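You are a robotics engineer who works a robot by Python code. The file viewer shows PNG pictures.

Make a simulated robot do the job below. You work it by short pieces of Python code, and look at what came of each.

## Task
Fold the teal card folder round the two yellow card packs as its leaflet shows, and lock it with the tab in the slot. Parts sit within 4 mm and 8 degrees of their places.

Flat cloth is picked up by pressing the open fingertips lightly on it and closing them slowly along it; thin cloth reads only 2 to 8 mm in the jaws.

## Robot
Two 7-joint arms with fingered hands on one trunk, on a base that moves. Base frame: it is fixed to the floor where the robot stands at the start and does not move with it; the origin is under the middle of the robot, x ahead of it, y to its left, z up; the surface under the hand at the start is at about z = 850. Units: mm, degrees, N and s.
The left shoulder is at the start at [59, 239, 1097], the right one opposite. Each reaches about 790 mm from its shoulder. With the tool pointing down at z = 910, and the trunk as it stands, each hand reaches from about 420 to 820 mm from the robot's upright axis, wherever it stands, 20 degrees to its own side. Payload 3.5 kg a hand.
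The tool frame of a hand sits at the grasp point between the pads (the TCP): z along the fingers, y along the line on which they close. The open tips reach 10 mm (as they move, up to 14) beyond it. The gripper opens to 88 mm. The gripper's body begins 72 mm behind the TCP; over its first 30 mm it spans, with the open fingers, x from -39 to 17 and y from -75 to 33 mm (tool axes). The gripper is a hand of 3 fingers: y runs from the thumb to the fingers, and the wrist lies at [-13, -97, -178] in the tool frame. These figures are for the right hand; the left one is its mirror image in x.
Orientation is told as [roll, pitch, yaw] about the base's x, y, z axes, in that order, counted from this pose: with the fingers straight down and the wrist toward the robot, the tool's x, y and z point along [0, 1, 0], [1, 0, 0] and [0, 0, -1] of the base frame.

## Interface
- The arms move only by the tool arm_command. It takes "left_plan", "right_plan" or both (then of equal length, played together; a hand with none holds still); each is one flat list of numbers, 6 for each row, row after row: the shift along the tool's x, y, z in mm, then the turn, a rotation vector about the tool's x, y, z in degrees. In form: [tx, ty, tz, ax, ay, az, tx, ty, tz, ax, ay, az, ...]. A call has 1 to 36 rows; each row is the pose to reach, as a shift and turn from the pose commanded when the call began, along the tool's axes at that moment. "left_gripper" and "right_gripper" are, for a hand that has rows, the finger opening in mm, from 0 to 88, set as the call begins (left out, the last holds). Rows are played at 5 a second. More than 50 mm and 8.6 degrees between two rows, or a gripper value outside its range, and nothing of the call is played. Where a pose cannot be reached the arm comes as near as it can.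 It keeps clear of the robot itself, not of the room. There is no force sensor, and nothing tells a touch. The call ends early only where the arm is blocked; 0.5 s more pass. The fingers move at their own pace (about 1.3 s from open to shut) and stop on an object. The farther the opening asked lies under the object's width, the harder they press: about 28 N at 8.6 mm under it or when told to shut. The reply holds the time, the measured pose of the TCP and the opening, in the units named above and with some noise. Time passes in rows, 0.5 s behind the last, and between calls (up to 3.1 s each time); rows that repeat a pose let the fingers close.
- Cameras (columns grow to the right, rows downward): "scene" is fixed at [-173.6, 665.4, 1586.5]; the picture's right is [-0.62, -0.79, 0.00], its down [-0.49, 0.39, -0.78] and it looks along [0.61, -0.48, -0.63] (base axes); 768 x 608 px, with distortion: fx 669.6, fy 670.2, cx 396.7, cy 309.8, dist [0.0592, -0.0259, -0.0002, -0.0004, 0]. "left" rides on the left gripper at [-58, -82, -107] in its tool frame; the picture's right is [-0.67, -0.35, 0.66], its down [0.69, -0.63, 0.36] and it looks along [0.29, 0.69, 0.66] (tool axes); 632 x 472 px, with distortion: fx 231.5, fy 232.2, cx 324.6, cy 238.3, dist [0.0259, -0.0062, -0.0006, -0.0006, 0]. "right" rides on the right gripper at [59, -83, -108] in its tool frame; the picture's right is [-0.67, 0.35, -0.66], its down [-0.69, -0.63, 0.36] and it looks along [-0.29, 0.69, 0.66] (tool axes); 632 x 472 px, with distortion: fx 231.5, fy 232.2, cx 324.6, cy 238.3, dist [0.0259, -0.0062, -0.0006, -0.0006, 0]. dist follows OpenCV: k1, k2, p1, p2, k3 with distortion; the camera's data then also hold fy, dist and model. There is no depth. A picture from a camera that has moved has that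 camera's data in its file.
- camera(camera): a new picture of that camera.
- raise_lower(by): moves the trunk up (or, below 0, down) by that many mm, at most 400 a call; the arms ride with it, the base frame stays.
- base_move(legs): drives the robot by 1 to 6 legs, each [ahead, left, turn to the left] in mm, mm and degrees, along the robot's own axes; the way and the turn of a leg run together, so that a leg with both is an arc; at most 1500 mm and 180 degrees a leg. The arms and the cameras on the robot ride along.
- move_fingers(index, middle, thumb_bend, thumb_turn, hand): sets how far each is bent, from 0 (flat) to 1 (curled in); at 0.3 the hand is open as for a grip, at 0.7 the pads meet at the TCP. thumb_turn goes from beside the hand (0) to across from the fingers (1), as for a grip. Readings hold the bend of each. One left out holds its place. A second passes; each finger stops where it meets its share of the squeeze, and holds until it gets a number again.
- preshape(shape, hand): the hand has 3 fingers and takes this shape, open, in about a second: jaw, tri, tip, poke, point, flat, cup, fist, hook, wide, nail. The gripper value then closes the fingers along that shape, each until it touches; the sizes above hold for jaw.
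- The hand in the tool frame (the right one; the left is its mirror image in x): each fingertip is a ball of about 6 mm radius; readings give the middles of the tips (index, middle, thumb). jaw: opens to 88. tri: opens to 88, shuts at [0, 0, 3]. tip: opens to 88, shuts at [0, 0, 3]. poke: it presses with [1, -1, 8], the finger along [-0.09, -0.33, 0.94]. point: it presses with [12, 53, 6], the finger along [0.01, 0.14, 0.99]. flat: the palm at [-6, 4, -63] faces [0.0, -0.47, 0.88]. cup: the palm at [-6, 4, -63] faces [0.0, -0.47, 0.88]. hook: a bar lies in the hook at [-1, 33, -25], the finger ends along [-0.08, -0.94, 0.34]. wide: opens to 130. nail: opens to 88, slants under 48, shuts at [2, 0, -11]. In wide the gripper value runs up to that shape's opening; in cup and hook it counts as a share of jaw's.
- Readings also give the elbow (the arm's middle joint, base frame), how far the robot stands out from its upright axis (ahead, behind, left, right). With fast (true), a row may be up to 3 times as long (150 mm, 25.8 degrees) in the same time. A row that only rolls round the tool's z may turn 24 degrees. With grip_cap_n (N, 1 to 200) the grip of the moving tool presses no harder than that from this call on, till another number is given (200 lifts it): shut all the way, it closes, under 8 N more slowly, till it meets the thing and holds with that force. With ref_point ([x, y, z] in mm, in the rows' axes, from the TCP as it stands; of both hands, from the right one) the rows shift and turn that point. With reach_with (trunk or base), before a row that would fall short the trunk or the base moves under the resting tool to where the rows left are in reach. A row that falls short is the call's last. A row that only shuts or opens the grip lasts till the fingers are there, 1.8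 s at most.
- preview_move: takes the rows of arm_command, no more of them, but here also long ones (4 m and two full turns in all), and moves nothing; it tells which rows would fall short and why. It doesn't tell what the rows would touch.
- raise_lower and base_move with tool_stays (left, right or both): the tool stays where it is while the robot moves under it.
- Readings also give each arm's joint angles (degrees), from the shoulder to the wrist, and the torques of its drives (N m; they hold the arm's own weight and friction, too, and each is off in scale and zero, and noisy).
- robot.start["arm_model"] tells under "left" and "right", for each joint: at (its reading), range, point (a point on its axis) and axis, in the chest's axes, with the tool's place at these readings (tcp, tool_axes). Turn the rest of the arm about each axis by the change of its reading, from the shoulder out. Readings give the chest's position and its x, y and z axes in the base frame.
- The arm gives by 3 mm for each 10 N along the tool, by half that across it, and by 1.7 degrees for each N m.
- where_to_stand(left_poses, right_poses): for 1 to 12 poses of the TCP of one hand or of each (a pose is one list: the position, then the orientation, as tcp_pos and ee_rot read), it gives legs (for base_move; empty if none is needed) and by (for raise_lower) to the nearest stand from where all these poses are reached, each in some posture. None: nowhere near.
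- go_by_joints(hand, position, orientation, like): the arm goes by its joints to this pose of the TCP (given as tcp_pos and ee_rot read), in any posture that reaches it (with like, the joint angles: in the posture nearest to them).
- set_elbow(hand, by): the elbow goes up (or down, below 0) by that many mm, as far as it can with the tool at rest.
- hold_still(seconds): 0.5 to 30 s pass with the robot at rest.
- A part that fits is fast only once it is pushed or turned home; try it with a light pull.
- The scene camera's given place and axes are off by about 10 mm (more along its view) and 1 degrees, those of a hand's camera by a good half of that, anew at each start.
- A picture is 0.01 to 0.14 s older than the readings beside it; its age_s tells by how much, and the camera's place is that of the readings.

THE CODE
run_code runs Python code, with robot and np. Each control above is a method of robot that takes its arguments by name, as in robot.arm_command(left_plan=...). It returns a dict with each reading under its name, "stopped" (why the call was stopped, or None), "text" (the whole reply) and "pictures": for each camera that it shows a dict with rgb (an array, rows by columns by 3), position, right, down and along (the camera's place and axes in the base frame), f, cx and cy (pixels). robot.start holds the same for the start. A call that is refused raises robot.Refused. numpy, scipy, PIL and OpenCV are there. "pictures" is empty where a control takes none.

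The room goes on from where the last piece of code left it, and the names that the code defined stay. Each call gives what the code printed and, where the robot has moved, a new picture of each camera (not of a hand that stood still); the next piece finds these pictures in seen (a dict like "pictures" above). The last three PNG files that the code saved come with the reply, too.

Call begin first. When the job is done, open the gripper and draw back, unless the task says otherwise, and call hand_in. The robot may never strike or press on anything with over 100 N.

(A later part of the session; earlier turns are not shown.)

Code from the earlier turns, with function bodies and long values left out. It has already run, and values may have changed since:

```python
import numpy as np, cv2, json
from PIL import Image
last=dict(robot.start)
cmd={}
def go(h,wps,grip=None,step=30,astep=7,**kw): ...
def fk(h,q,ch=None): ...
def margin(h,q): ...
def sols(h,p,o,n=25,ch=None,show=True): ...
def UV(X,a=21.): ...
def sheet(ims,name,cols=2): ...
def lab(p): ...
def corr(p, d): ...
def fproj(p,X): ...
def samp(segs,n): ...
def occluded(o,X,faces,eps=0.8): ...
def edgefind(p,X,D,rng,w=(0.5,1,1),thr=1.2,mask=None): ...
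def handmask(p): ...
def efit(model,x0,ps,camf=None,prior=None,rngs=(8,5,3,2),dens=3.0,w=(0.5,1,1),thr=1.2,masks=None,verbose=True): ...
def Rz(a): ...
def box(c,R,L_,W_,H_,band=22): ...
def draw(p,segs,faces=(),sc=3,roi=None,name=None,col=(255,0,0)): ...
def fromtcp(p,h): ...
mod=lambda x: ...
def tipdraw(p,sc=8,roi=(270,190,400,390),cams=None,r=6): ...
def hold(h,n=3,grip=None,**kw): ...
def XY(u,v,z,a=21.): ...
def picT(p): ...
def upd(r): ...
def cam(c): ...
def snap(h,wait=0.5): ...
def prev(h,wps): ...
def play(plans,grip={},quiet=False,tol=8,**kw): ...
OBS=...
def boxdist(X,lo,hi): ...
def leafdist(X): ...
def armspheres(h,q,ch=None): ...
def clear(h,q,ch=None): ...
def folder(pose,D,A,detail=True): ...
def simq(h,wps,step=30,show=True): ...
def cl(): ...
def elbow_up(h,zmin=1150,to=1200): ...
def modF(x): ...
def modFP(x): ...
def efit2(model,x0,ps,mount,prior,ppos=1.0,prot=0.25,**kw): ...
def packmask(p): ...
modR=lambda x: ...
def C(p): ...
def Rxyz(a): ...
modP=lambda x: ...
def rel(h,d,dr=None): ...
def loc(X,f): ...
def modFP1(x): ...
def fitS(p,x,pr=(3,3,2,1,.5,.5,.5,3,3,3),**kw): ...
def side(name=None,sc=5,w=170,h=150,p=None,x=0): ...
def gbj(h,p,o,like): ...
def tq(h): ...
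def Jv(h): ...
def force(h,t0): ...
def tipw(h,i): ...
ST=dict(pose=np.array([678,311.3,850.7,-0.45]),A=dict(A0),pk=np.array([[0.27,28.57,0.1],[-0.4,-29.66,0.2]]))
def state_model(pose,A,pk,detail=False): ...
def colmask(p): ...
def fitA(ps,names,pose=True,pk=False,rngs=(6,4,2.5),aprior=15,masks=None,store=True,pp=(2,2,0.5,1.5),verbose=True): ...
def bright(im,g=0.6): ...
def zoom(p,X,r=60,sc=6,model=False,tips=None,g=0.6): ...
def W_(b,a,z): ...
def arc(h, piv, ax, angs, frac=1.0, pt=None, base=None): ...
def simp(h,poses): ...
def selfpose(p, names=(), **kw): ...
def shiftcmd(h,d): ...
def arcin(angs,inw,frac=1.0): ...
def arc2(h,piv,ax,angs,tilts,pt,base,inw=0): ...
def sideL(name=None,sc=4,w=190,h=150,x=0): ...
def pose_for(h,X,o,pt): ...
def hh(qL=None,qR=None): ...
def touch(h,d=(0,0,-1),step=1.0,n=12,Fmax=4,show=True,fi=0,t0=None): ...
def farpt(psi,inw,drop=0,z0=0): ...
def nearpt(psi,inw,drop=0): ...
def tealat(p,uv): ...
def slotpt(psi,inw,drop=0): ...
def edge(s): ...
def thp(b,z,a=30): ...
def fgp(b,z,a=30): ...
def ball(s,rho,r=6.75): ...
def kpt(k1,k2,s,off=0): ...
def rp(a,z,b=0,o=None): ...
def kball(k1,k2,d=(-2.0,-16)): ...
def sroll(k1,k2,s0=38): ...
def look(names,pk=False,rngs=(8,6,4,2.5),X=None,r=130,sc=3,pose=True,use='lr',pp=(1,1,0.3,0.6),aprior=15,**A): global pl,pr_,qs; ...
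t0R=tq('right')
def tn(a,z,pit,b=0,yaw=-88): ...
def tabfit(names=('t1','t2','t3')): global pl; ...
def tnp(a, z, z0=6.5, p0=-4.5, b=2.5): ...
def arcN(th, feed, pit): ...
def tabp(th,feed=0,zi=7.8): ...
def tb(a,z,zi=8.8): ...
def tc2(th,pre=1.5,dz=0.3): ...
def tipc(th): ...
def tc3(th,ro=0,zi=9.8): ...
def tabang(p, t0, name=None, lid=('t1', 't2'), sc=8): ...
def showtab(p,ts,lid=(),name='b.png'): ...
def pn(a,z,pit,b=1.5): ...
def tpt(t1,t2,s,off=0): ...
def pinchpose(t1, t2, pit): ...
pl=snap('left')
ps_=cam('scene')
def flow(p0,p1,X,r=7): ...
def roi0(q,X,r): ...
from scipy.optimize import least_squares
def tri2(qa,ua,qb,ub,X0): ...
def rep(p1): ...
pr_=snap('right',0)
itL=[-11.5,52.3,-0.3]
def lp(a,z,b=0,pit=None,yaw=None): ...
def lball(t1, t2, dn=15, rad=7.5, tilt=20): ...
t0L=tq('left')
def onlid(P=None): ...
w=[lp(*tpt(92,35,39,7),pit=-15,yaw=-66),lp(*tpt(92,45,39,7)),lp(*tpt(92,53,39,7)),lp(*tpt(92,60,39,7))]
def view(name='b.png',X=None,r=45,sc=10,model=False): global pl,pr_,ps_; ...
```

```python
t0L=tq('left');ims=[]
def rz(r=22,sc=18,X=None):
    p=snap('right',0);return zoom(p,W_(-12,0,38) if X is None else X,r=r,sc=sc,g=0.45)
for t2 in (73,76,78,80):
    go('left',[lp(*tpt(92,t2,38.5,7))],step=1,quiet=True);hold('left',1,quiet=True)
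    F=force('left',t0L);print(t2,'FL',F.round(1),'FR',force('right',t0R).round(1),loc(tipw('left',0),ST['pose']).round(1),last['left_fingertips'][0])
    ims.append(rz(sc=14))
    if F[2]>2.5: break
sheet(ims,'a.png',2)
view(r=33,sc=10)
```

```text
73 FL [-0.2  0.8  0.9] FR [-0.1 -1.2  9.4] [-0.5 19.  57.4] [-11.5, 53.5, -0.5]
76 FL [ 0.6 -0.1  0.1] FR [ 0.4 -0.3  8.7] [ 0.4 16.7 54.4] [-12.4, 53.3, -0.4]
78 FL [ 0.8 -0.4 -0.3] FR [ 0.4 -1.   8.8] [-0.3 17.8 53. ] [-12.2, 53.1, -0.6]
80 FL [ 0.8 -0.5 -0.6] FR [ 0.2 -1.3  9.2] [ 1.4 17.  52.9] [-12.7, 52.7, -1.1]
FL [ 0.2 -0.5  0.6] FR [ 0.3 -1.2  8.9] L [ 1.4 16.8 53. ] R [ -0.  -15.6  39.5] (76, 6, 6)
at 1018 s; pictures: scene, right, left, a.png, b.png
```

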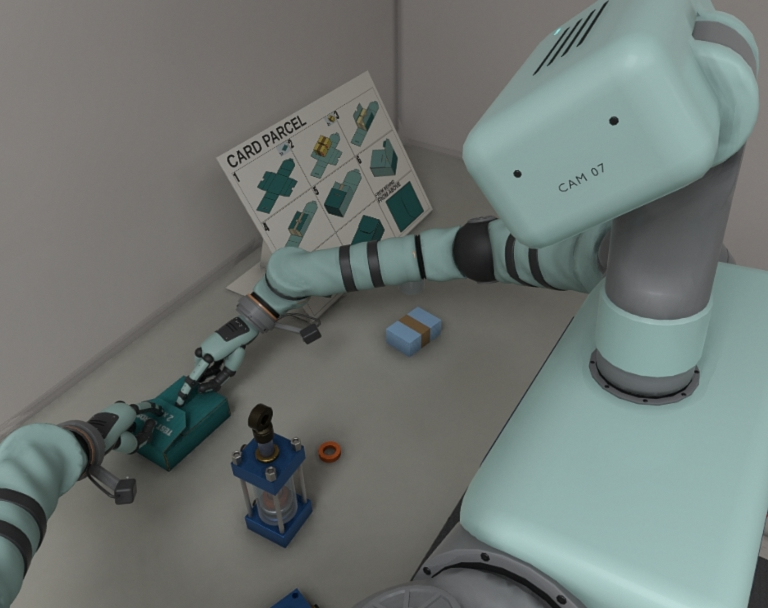

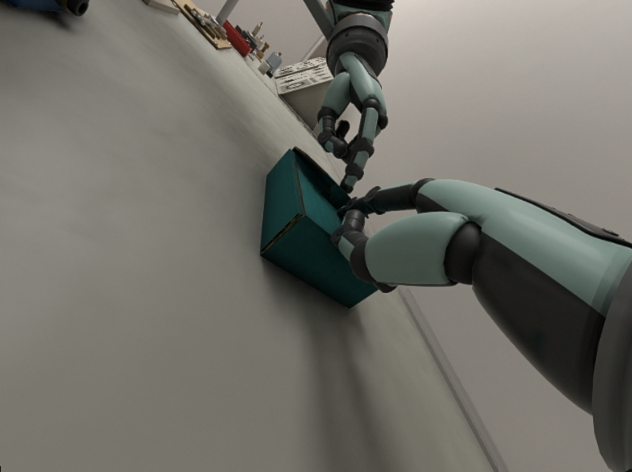

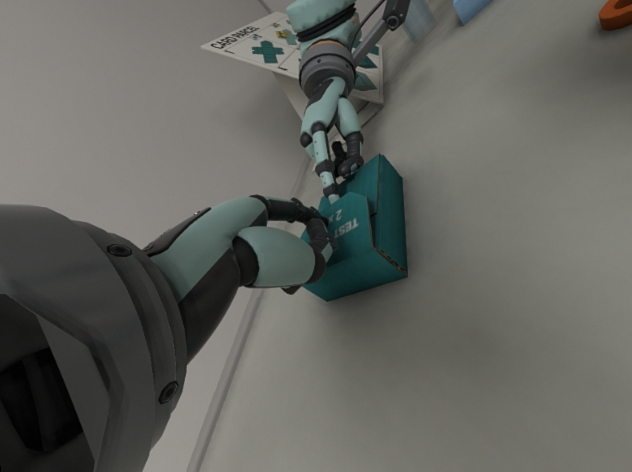

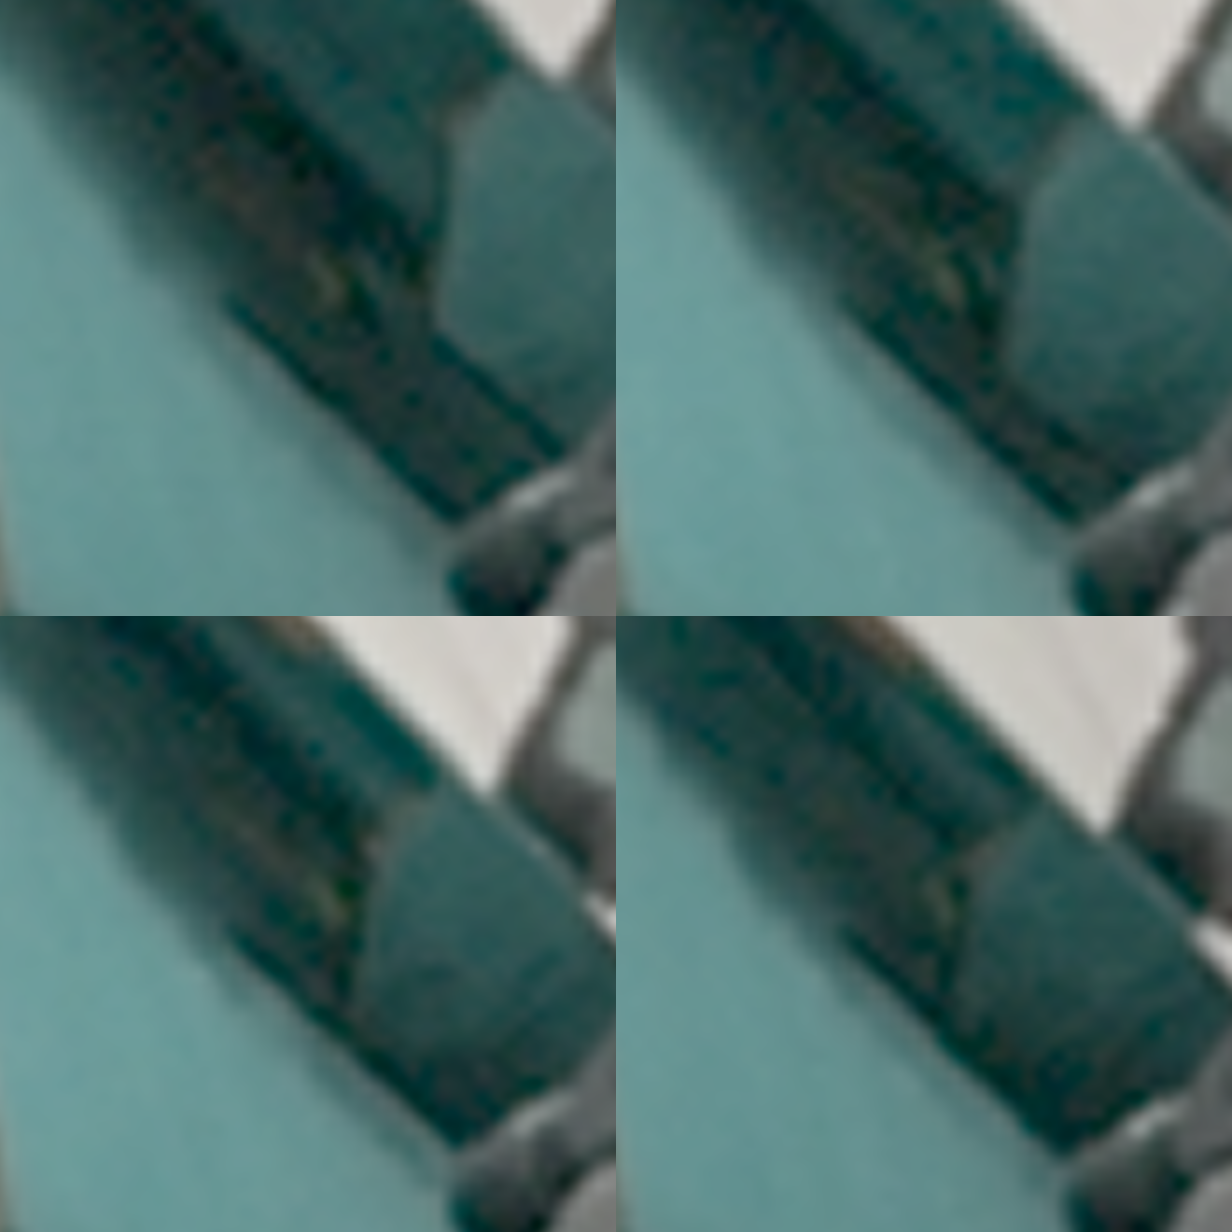

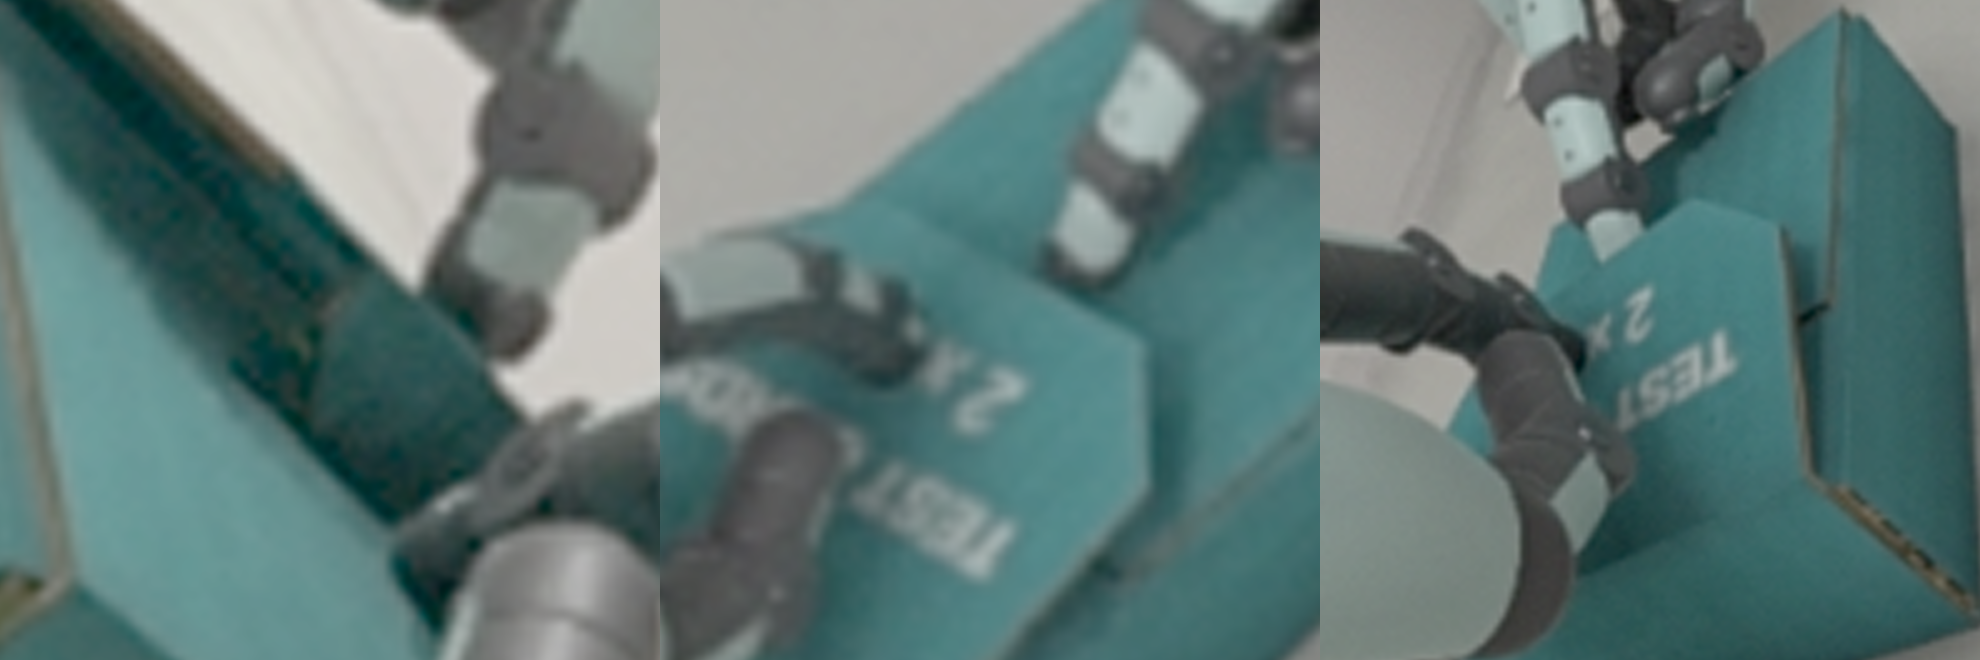

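```python
ims=[]
for t2 in (82,84,86,88):
    go('left',[lp(*tpt(92,t2,38,7))],step=1,quiet=True);hold('left',1,quiet=True)
    F=force('left',t0L);print(t2,'FL',F.round(1),'FR',force('right',t0R).round(1),loc(tipw('left',0),ST['pose']).round(1),last['left_fingertips'][0])
    ims.append(rz(sc=14))
    if F[2]>1.8: break
sheet(ims,'a.png',2)
view(r=33,sc=10)
```

```text
82 FL [ 1.3 -1.   0.9] FR [ 0.1 -1.1  8.8] [-1.3 17.2 52.6] [-12.7, 52.7, -1.1]
84 FL [ 0.  -0.1  3.2] FR [-0.2 -1.6  9.3] [ 1.  17.1 51.6] [-10.6, 53.0, 0.0]
FL [ 0.1 -0.3  2.9] FR [ 0.1 -1.1  8.8] L [ 1.  17.1 51.5] R [  0.2 -15.6  39.3] (76, 6, 6)
at 1020 s; pictures: scene, a.png, b.png
```

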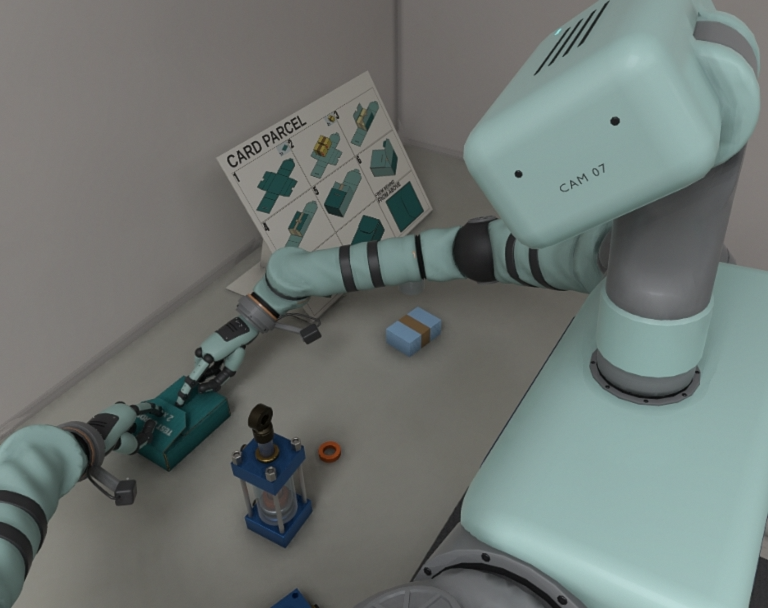

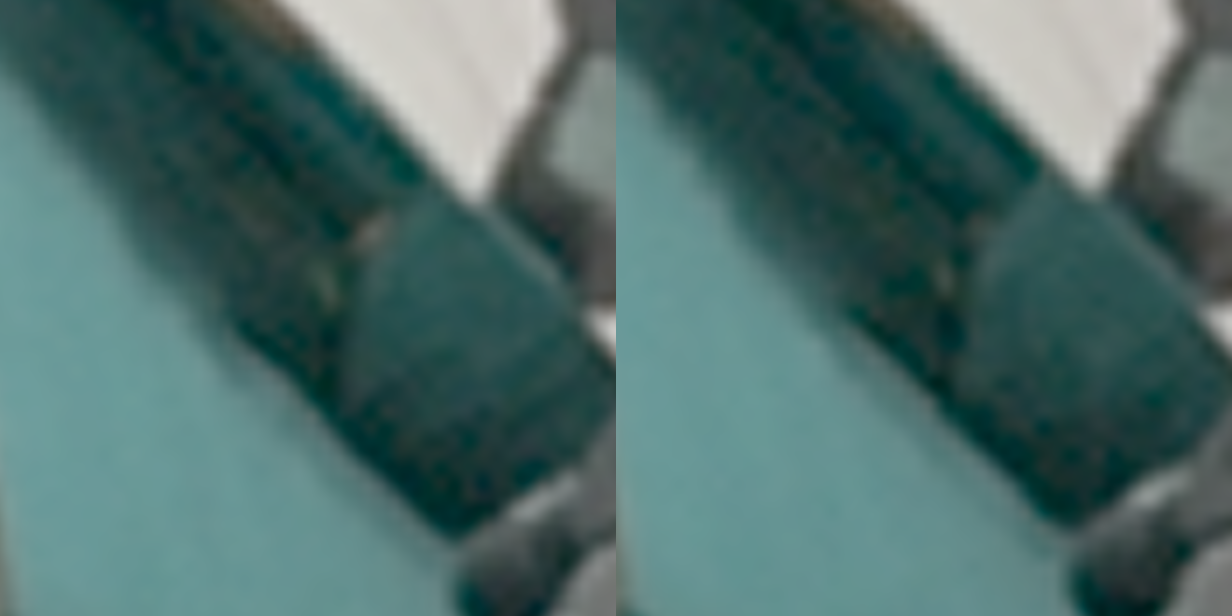

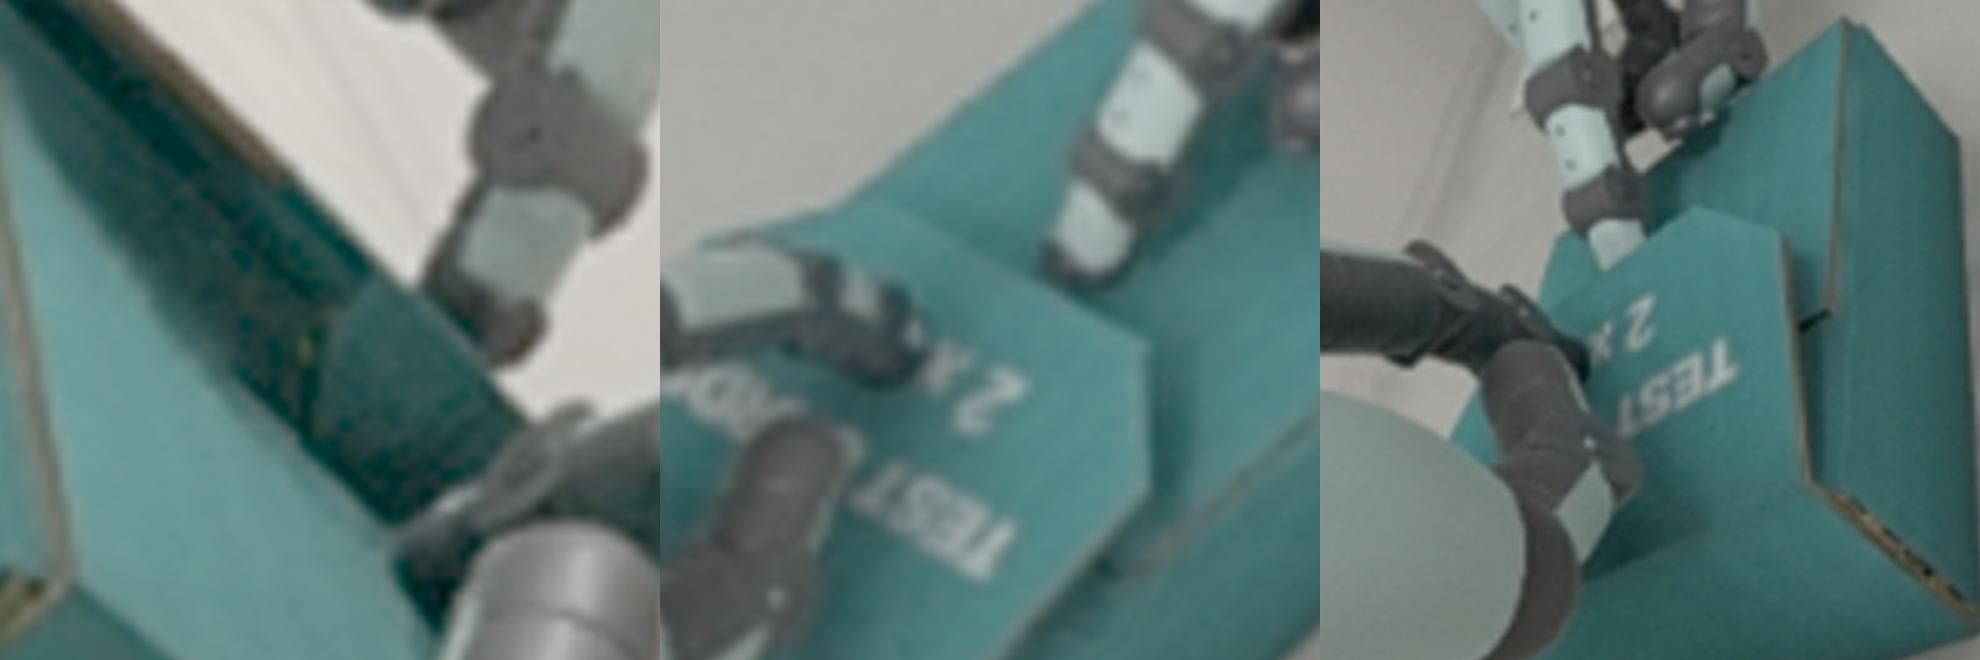

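```python
da=Rz(ST['pose'][3])@np.array([0,1.,0])
sref=cam('scene');lref=pl
go('left',[lp(*tpt(92,78.5,38,7))],step=1,quiet=True)
p0=snap('left');s0=cam('scene')
go('left',[rel('left',da*3.0)],step=0.7,quiet=True)
p1=snap('left');s1=cam('scene')
def flowS(p0,p1,X,r=6):
    q=C(p0) if p0.get('hand') else p0
    u,v=fproj(q,X)[0];u=int(round(u));v=int(round(v))
    g0=cv2.cvtColor(p0['rgb'],cv2.COLOR_RGB2GRAY);g1=cv2.cvtColor(p1['rgb'],cv2.COLOR_RGB2GRAY)
    n,s,e=cv2.calcOpticalFlowPyrLK(g0,g1,np.float32([[u,v]]),None,winSize=(2*r+1,2*r+1),maxLevel=1)
    d=n[0]-[u,v]
    J=np.array([fproj(q,X+Rz(ST['pose'][3])@e_)[0]-fproj(q,X)[0] for e_ in np.eye(3)[:2]]).T
    return np.linalg.solve(J,d).round(1)
print('left cam: text',flowS(p0,p1,W_(-22,30,45),12),'foot',flowS(p0,p1,W_(-42,57.5,0)),'slot wall top',flowS(p0,p1,W_(-42,-58,35)))
print(force('left',t0L).round(1),loc(tipw('left',0),ST['pose']).round(1))
sheet([zoom(p0,W_(-20,15,35),r=80,sc=6),zoom(p1,W_(-20,15,35),r=80,sc=6)],'a.png',2)
```

```text
left cam: text [ 0.9 -3.6] foot [-0.  -3.7] slot wall top [-0.3 -2.9]
[ 0.1 -0.3  1. ] [ 0.5 20.8 53.7]
at 1024 s; pictures: scene, left, a.png
```

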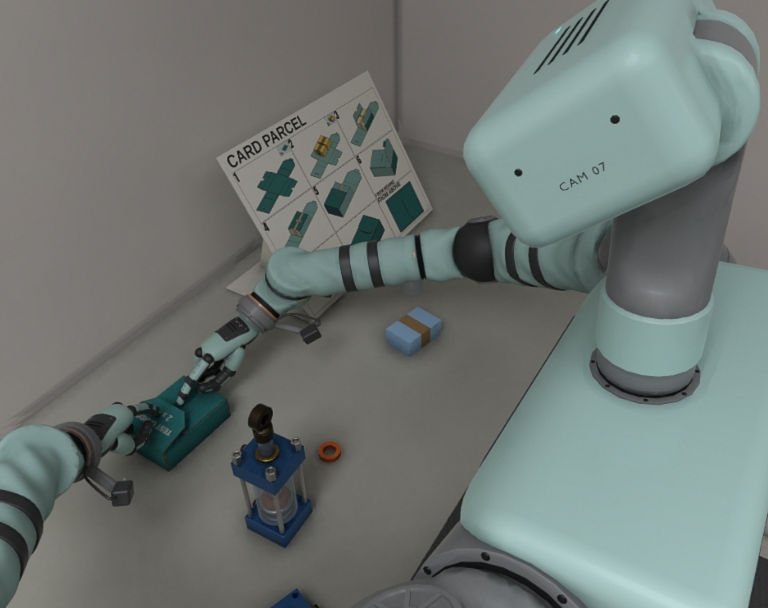

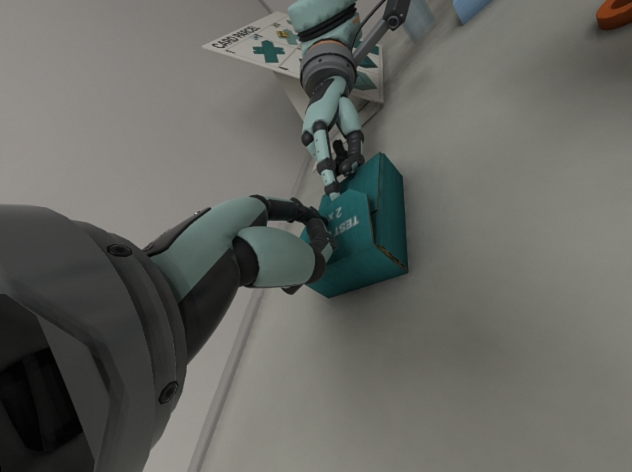

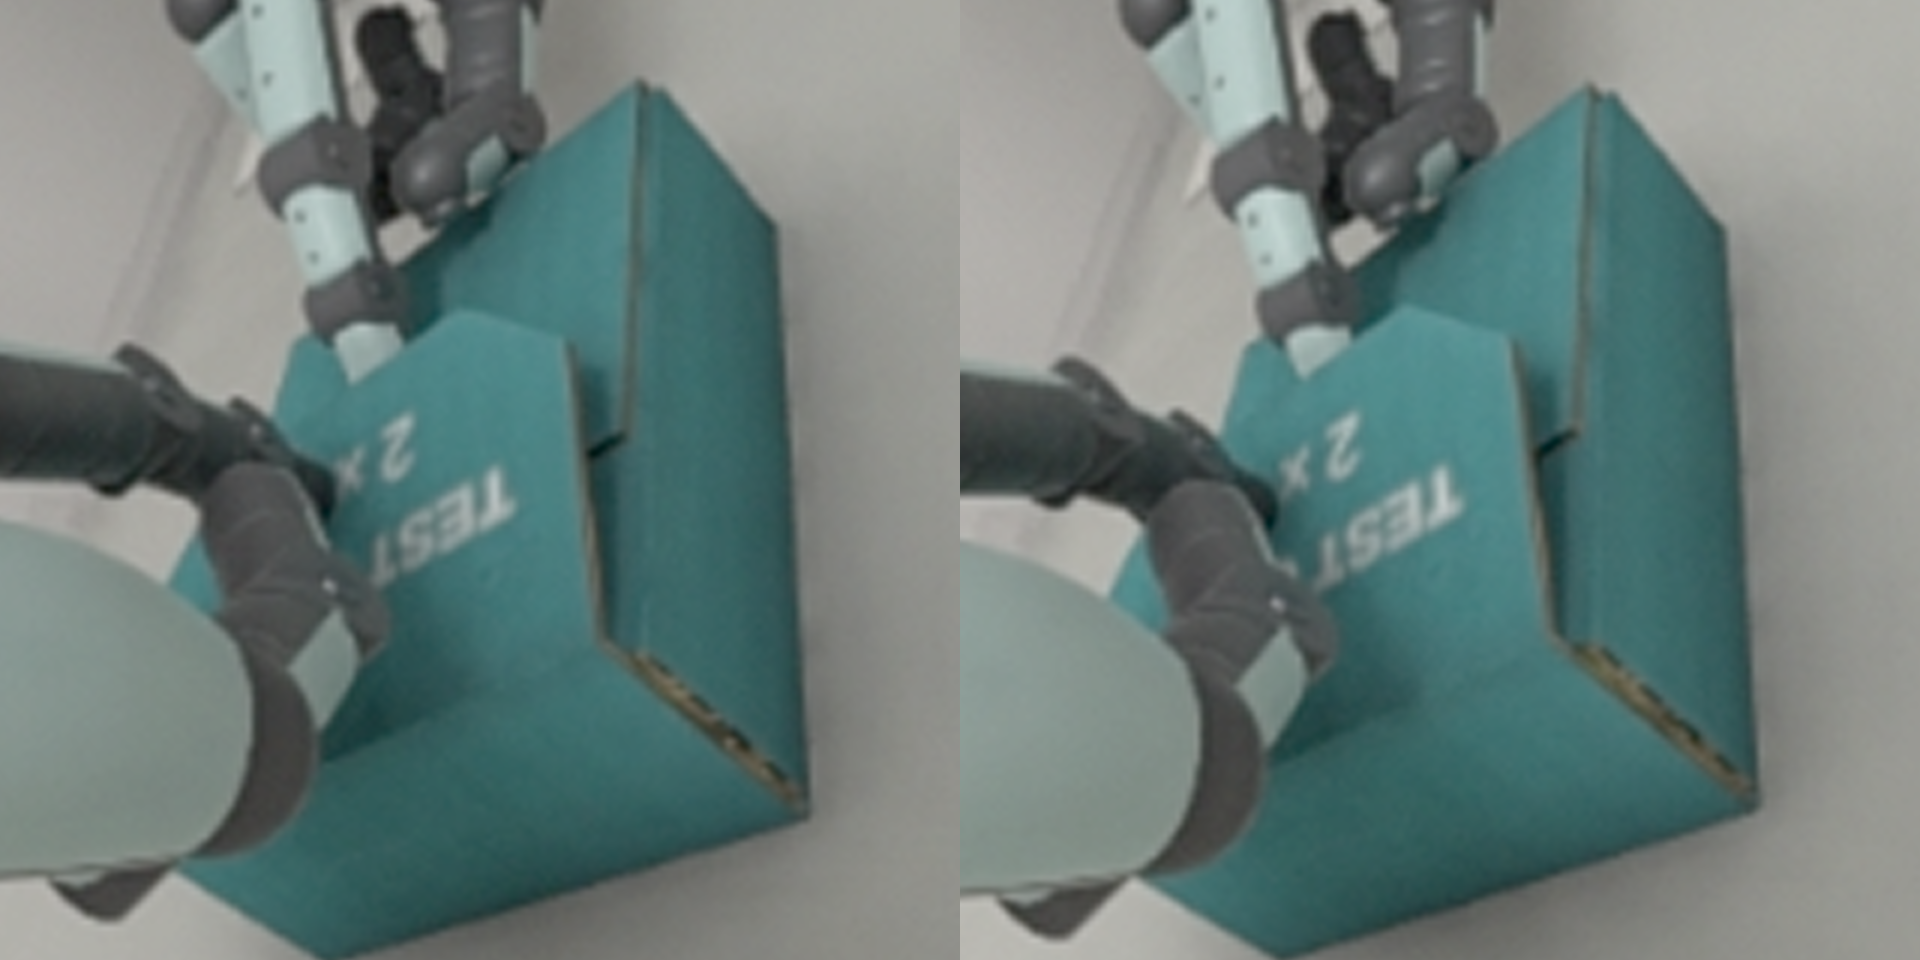

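```python
q=C(p1);o=np.array(roi0(q,W_(-20,15,35),80));print(loc(q['position'],ST['pose']).round())
def onb(q,uv,b):
    f=lambda x:fproj(q,W_(b,*x))[0]-uv
    return least_squares(f,[0,30]).x
for k,(pt,b) in {'chamfer':((1512,338),-42.4),'lid end':((1412,305),-25.5),'lid hinge':((1552,635),-42.4),'free corner':((1578,430),-42.4),'slot wall top':((1592,88),-42.4),'base corner':((1756,803),-42.4),'nwall top+':((1592,648),-44.4),'nwall top-':((1614,93),-44.4),'nwall foot-':((1726,230),-43.6)}.items():
    print(k,onb(q,o+(np.array(pt)-[960,0]+.5)/6-.5,b).round(1))
pr_=snap('right',0)
Image.fromarray(zoom(pr_,W_(-25,10,35),r=60,sc=12,g=0.45)).save('a.png')
```

```text
[-121.  150.  128.]
chamfer [13.4 47.4]
lid end [-4.4 50.1]
lid hinge [53.4 37.1]
free corner [18.9 34.3]
slot wall top [-59.4  34.8]
base corner [54.3 -0.8]
nwall top+ [53.4 32.8]
nwall top- [-59.4  31.8]
nwall foot- [-57.3   0.4]
at 1024 s; pictures: a.png
```

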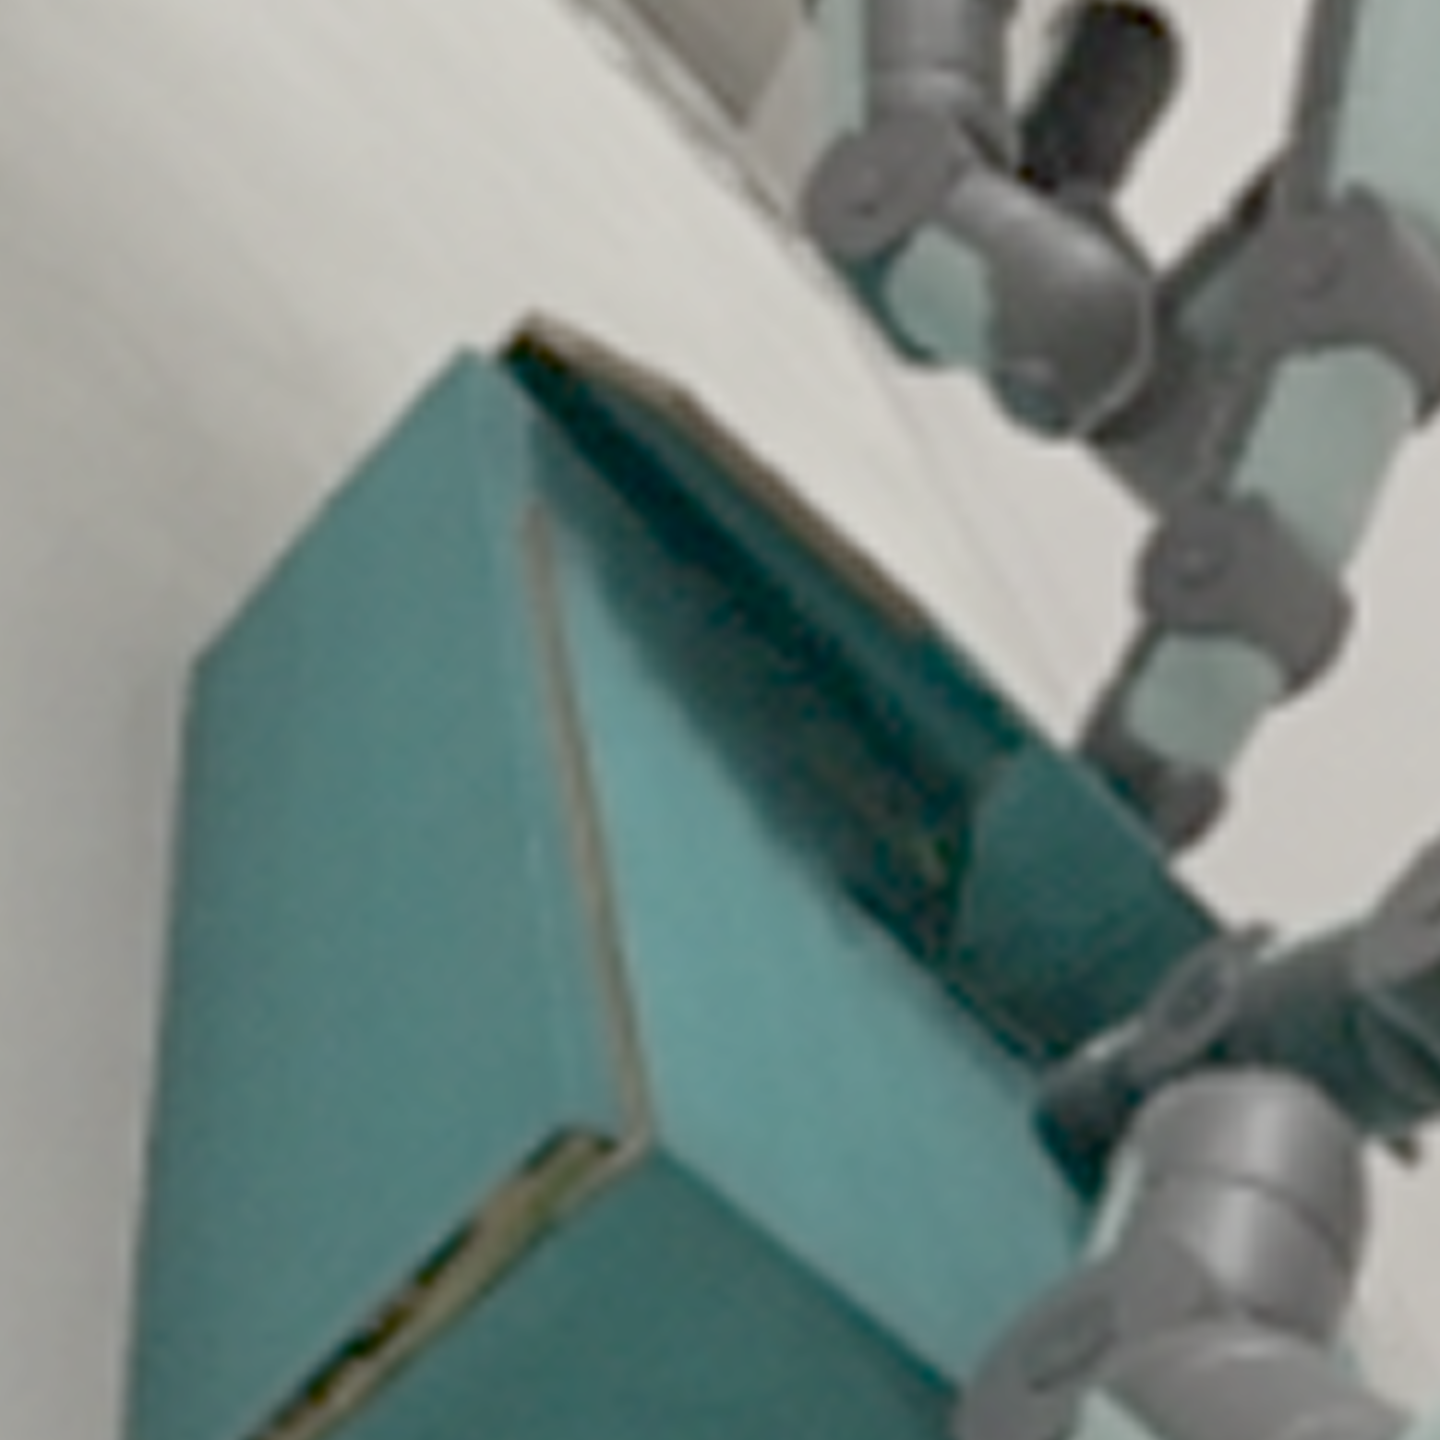

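```python
go('left',[rel('left',-da*2.0+[0,0,1.2])],step=0.7,quiet=True)
ref=snap('left')
def rep2(p1):
    a=flowS(ref,p1,W_(-42.4,-59.4,34.8),4);b=flowS(ref,p1,W_(-42.4,18.9,34.3),4);c=flowS(ref,p1,W_(-42.4,54.3,-0.8));d=flowS(ref,p1,W_(-22,28,45),12)
    print('wall top',a,'free corner',b,'base',c,'lid',d);return b[1]-c[1]
go('right',[rel('right',-da*2.5)],step=0.7,quiet=True)
for k in range(5):
    go('right',[rel('right',-da*1.0)],step=0.7,quiet=True);hold('right',1,quiet=True)
    print('F',force('right',t0R).round(1),end=' ')
    m=rep2(snap('left'))
    if m<-3.3: break
view(r=33,sc=10)
```

```text
F [1.2 0.9 7.5] wall top [-0.4 -1. ] free corner [ 0.2 -2.5] base [-0.1 -0.4] lid [ 0.3 -0.7]
F [0.5 0.5 7.9] wall top [-0.3 -1.4] free corner [-0.1 -2.6] base [-0.1 -0.3] lid [ 0.4 -0.7]
F [0.9 0.8 8.1] wall top [-0.4 -2. ] free corner [ 0.1 -3.6] base [-0.3 -0.5] lid [ 0.4 -0.7]
F [0.5 0.5 8.3] wall top [-0.5 -2.8] free corner [ 0.3 -4.9] base [-0.3 -0.4] lid [ 0.2 -0.3]
FL [ 0.7 -0.1 -0.3] FR [0.3 0.2 8.5] L [ 0.2 20.  53.5] R [ -0.5 -21.3  38.8] (84, 6, 6)
at 1035 s; pictures: scene, right, b.png
```

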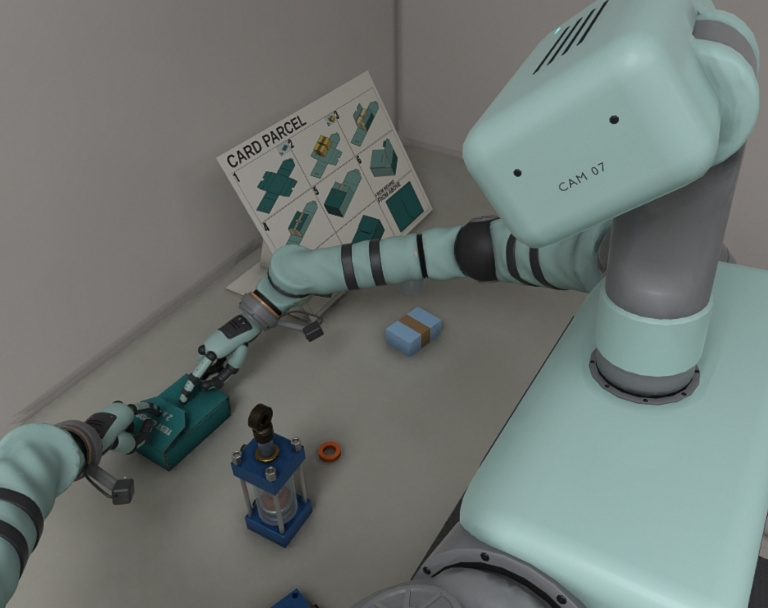

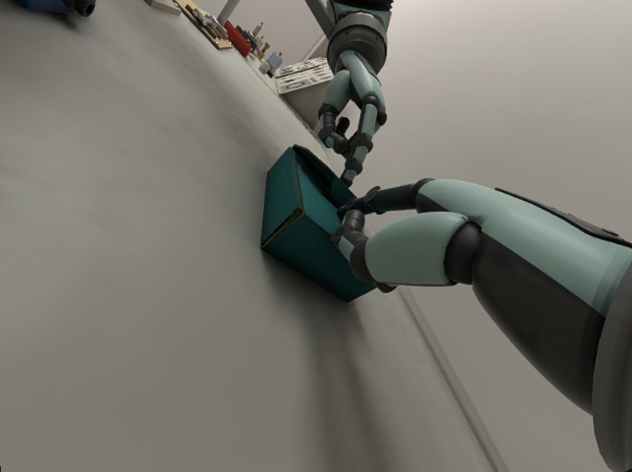

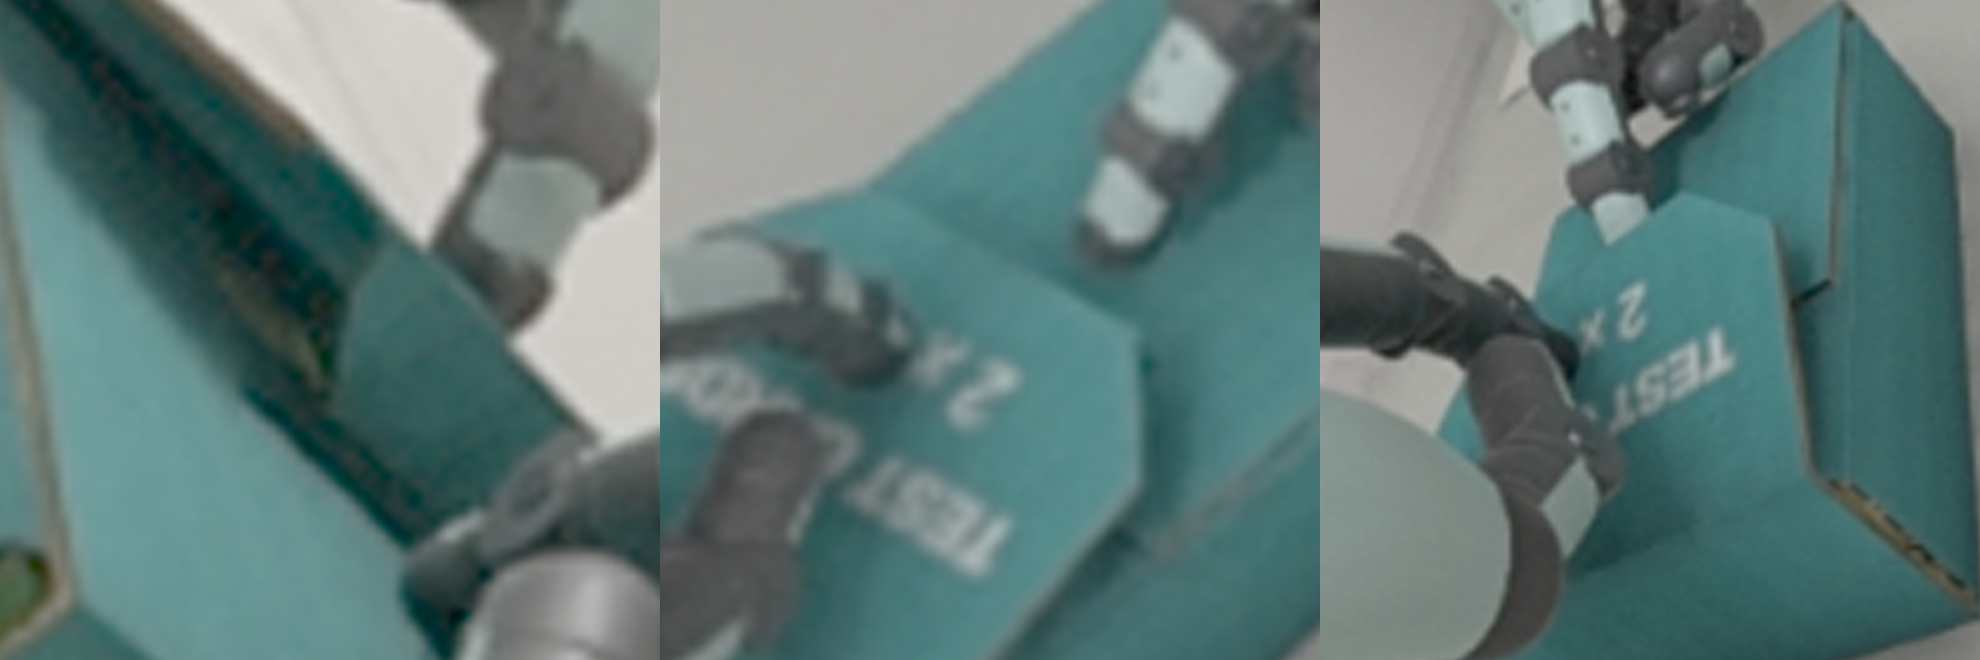

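```python
ims=[]
def lz(): return loc(cmd['left'][0]+cmd['left'][1]@np.array(itL),ST['pose']).round(1)
go('left',[rel('left',[0,0,-1.5])],step=1,quiet=True)
for k in range(6):
    go('left',[rel('left',[0,0,-1.2])],step=1,quiet=True);hold('left',1,quiet=True)
    F=force('left',t0L);print(lz(),'FL',F.round(1),'FR',force('right',t0R).round(1),loc(tipw('left',0),ST['pose']).round(1),last['left_fingertips'][0])
    ims.append(rz(sc=12))
    if F[2]>1.8: break
sheet(ims,'a.png',3)
view(r=33,sc=10)
```

```text
[-0.  20.8 50.2] FL [0.  0.4 0.2] FR [-0.2 -0.9  7.8] [ 0.9 19.  50.2] [-11.1, 52.5, -0.1]
[-0.  20.8 49. ] FL [0.2 0.1 0.4] FR [ 0.3 -0.8  7.6] [ 1.1 18.7 50.1] [-11.1, 52.5, -0.1]
[-0.  20.8 47.8] FL [0.8 0.  0. ] FR [-0.9 -1.9  7.7] [-0.  17.6 50.4] [-12.0, 52.3, 0.0]
[-0.  20.8 46.6] FL [ 1.2 -0.8 -0.3] FR [ 0.3 -0.7  7.1] [-0.2 18.5 47.4] [-12.3, 53.4, -0.1]
[-0.  20.8 45.4] FL [ 0.6 -0.5  2. ] FR [-0.1 -1.4  7.5] [ 0.9 18.5 46.7] [-11.3, 52.8, 0.3]
FL [ 1.3 -0.4  2.5] FR [-0.3 -1.5  7.5] L [ 0.7 18.1 47. ] R [  1.6 -21.6  41.1] (82, 6, 6)
at 1043 s; pictures: scene, left, a.png, b.png
```

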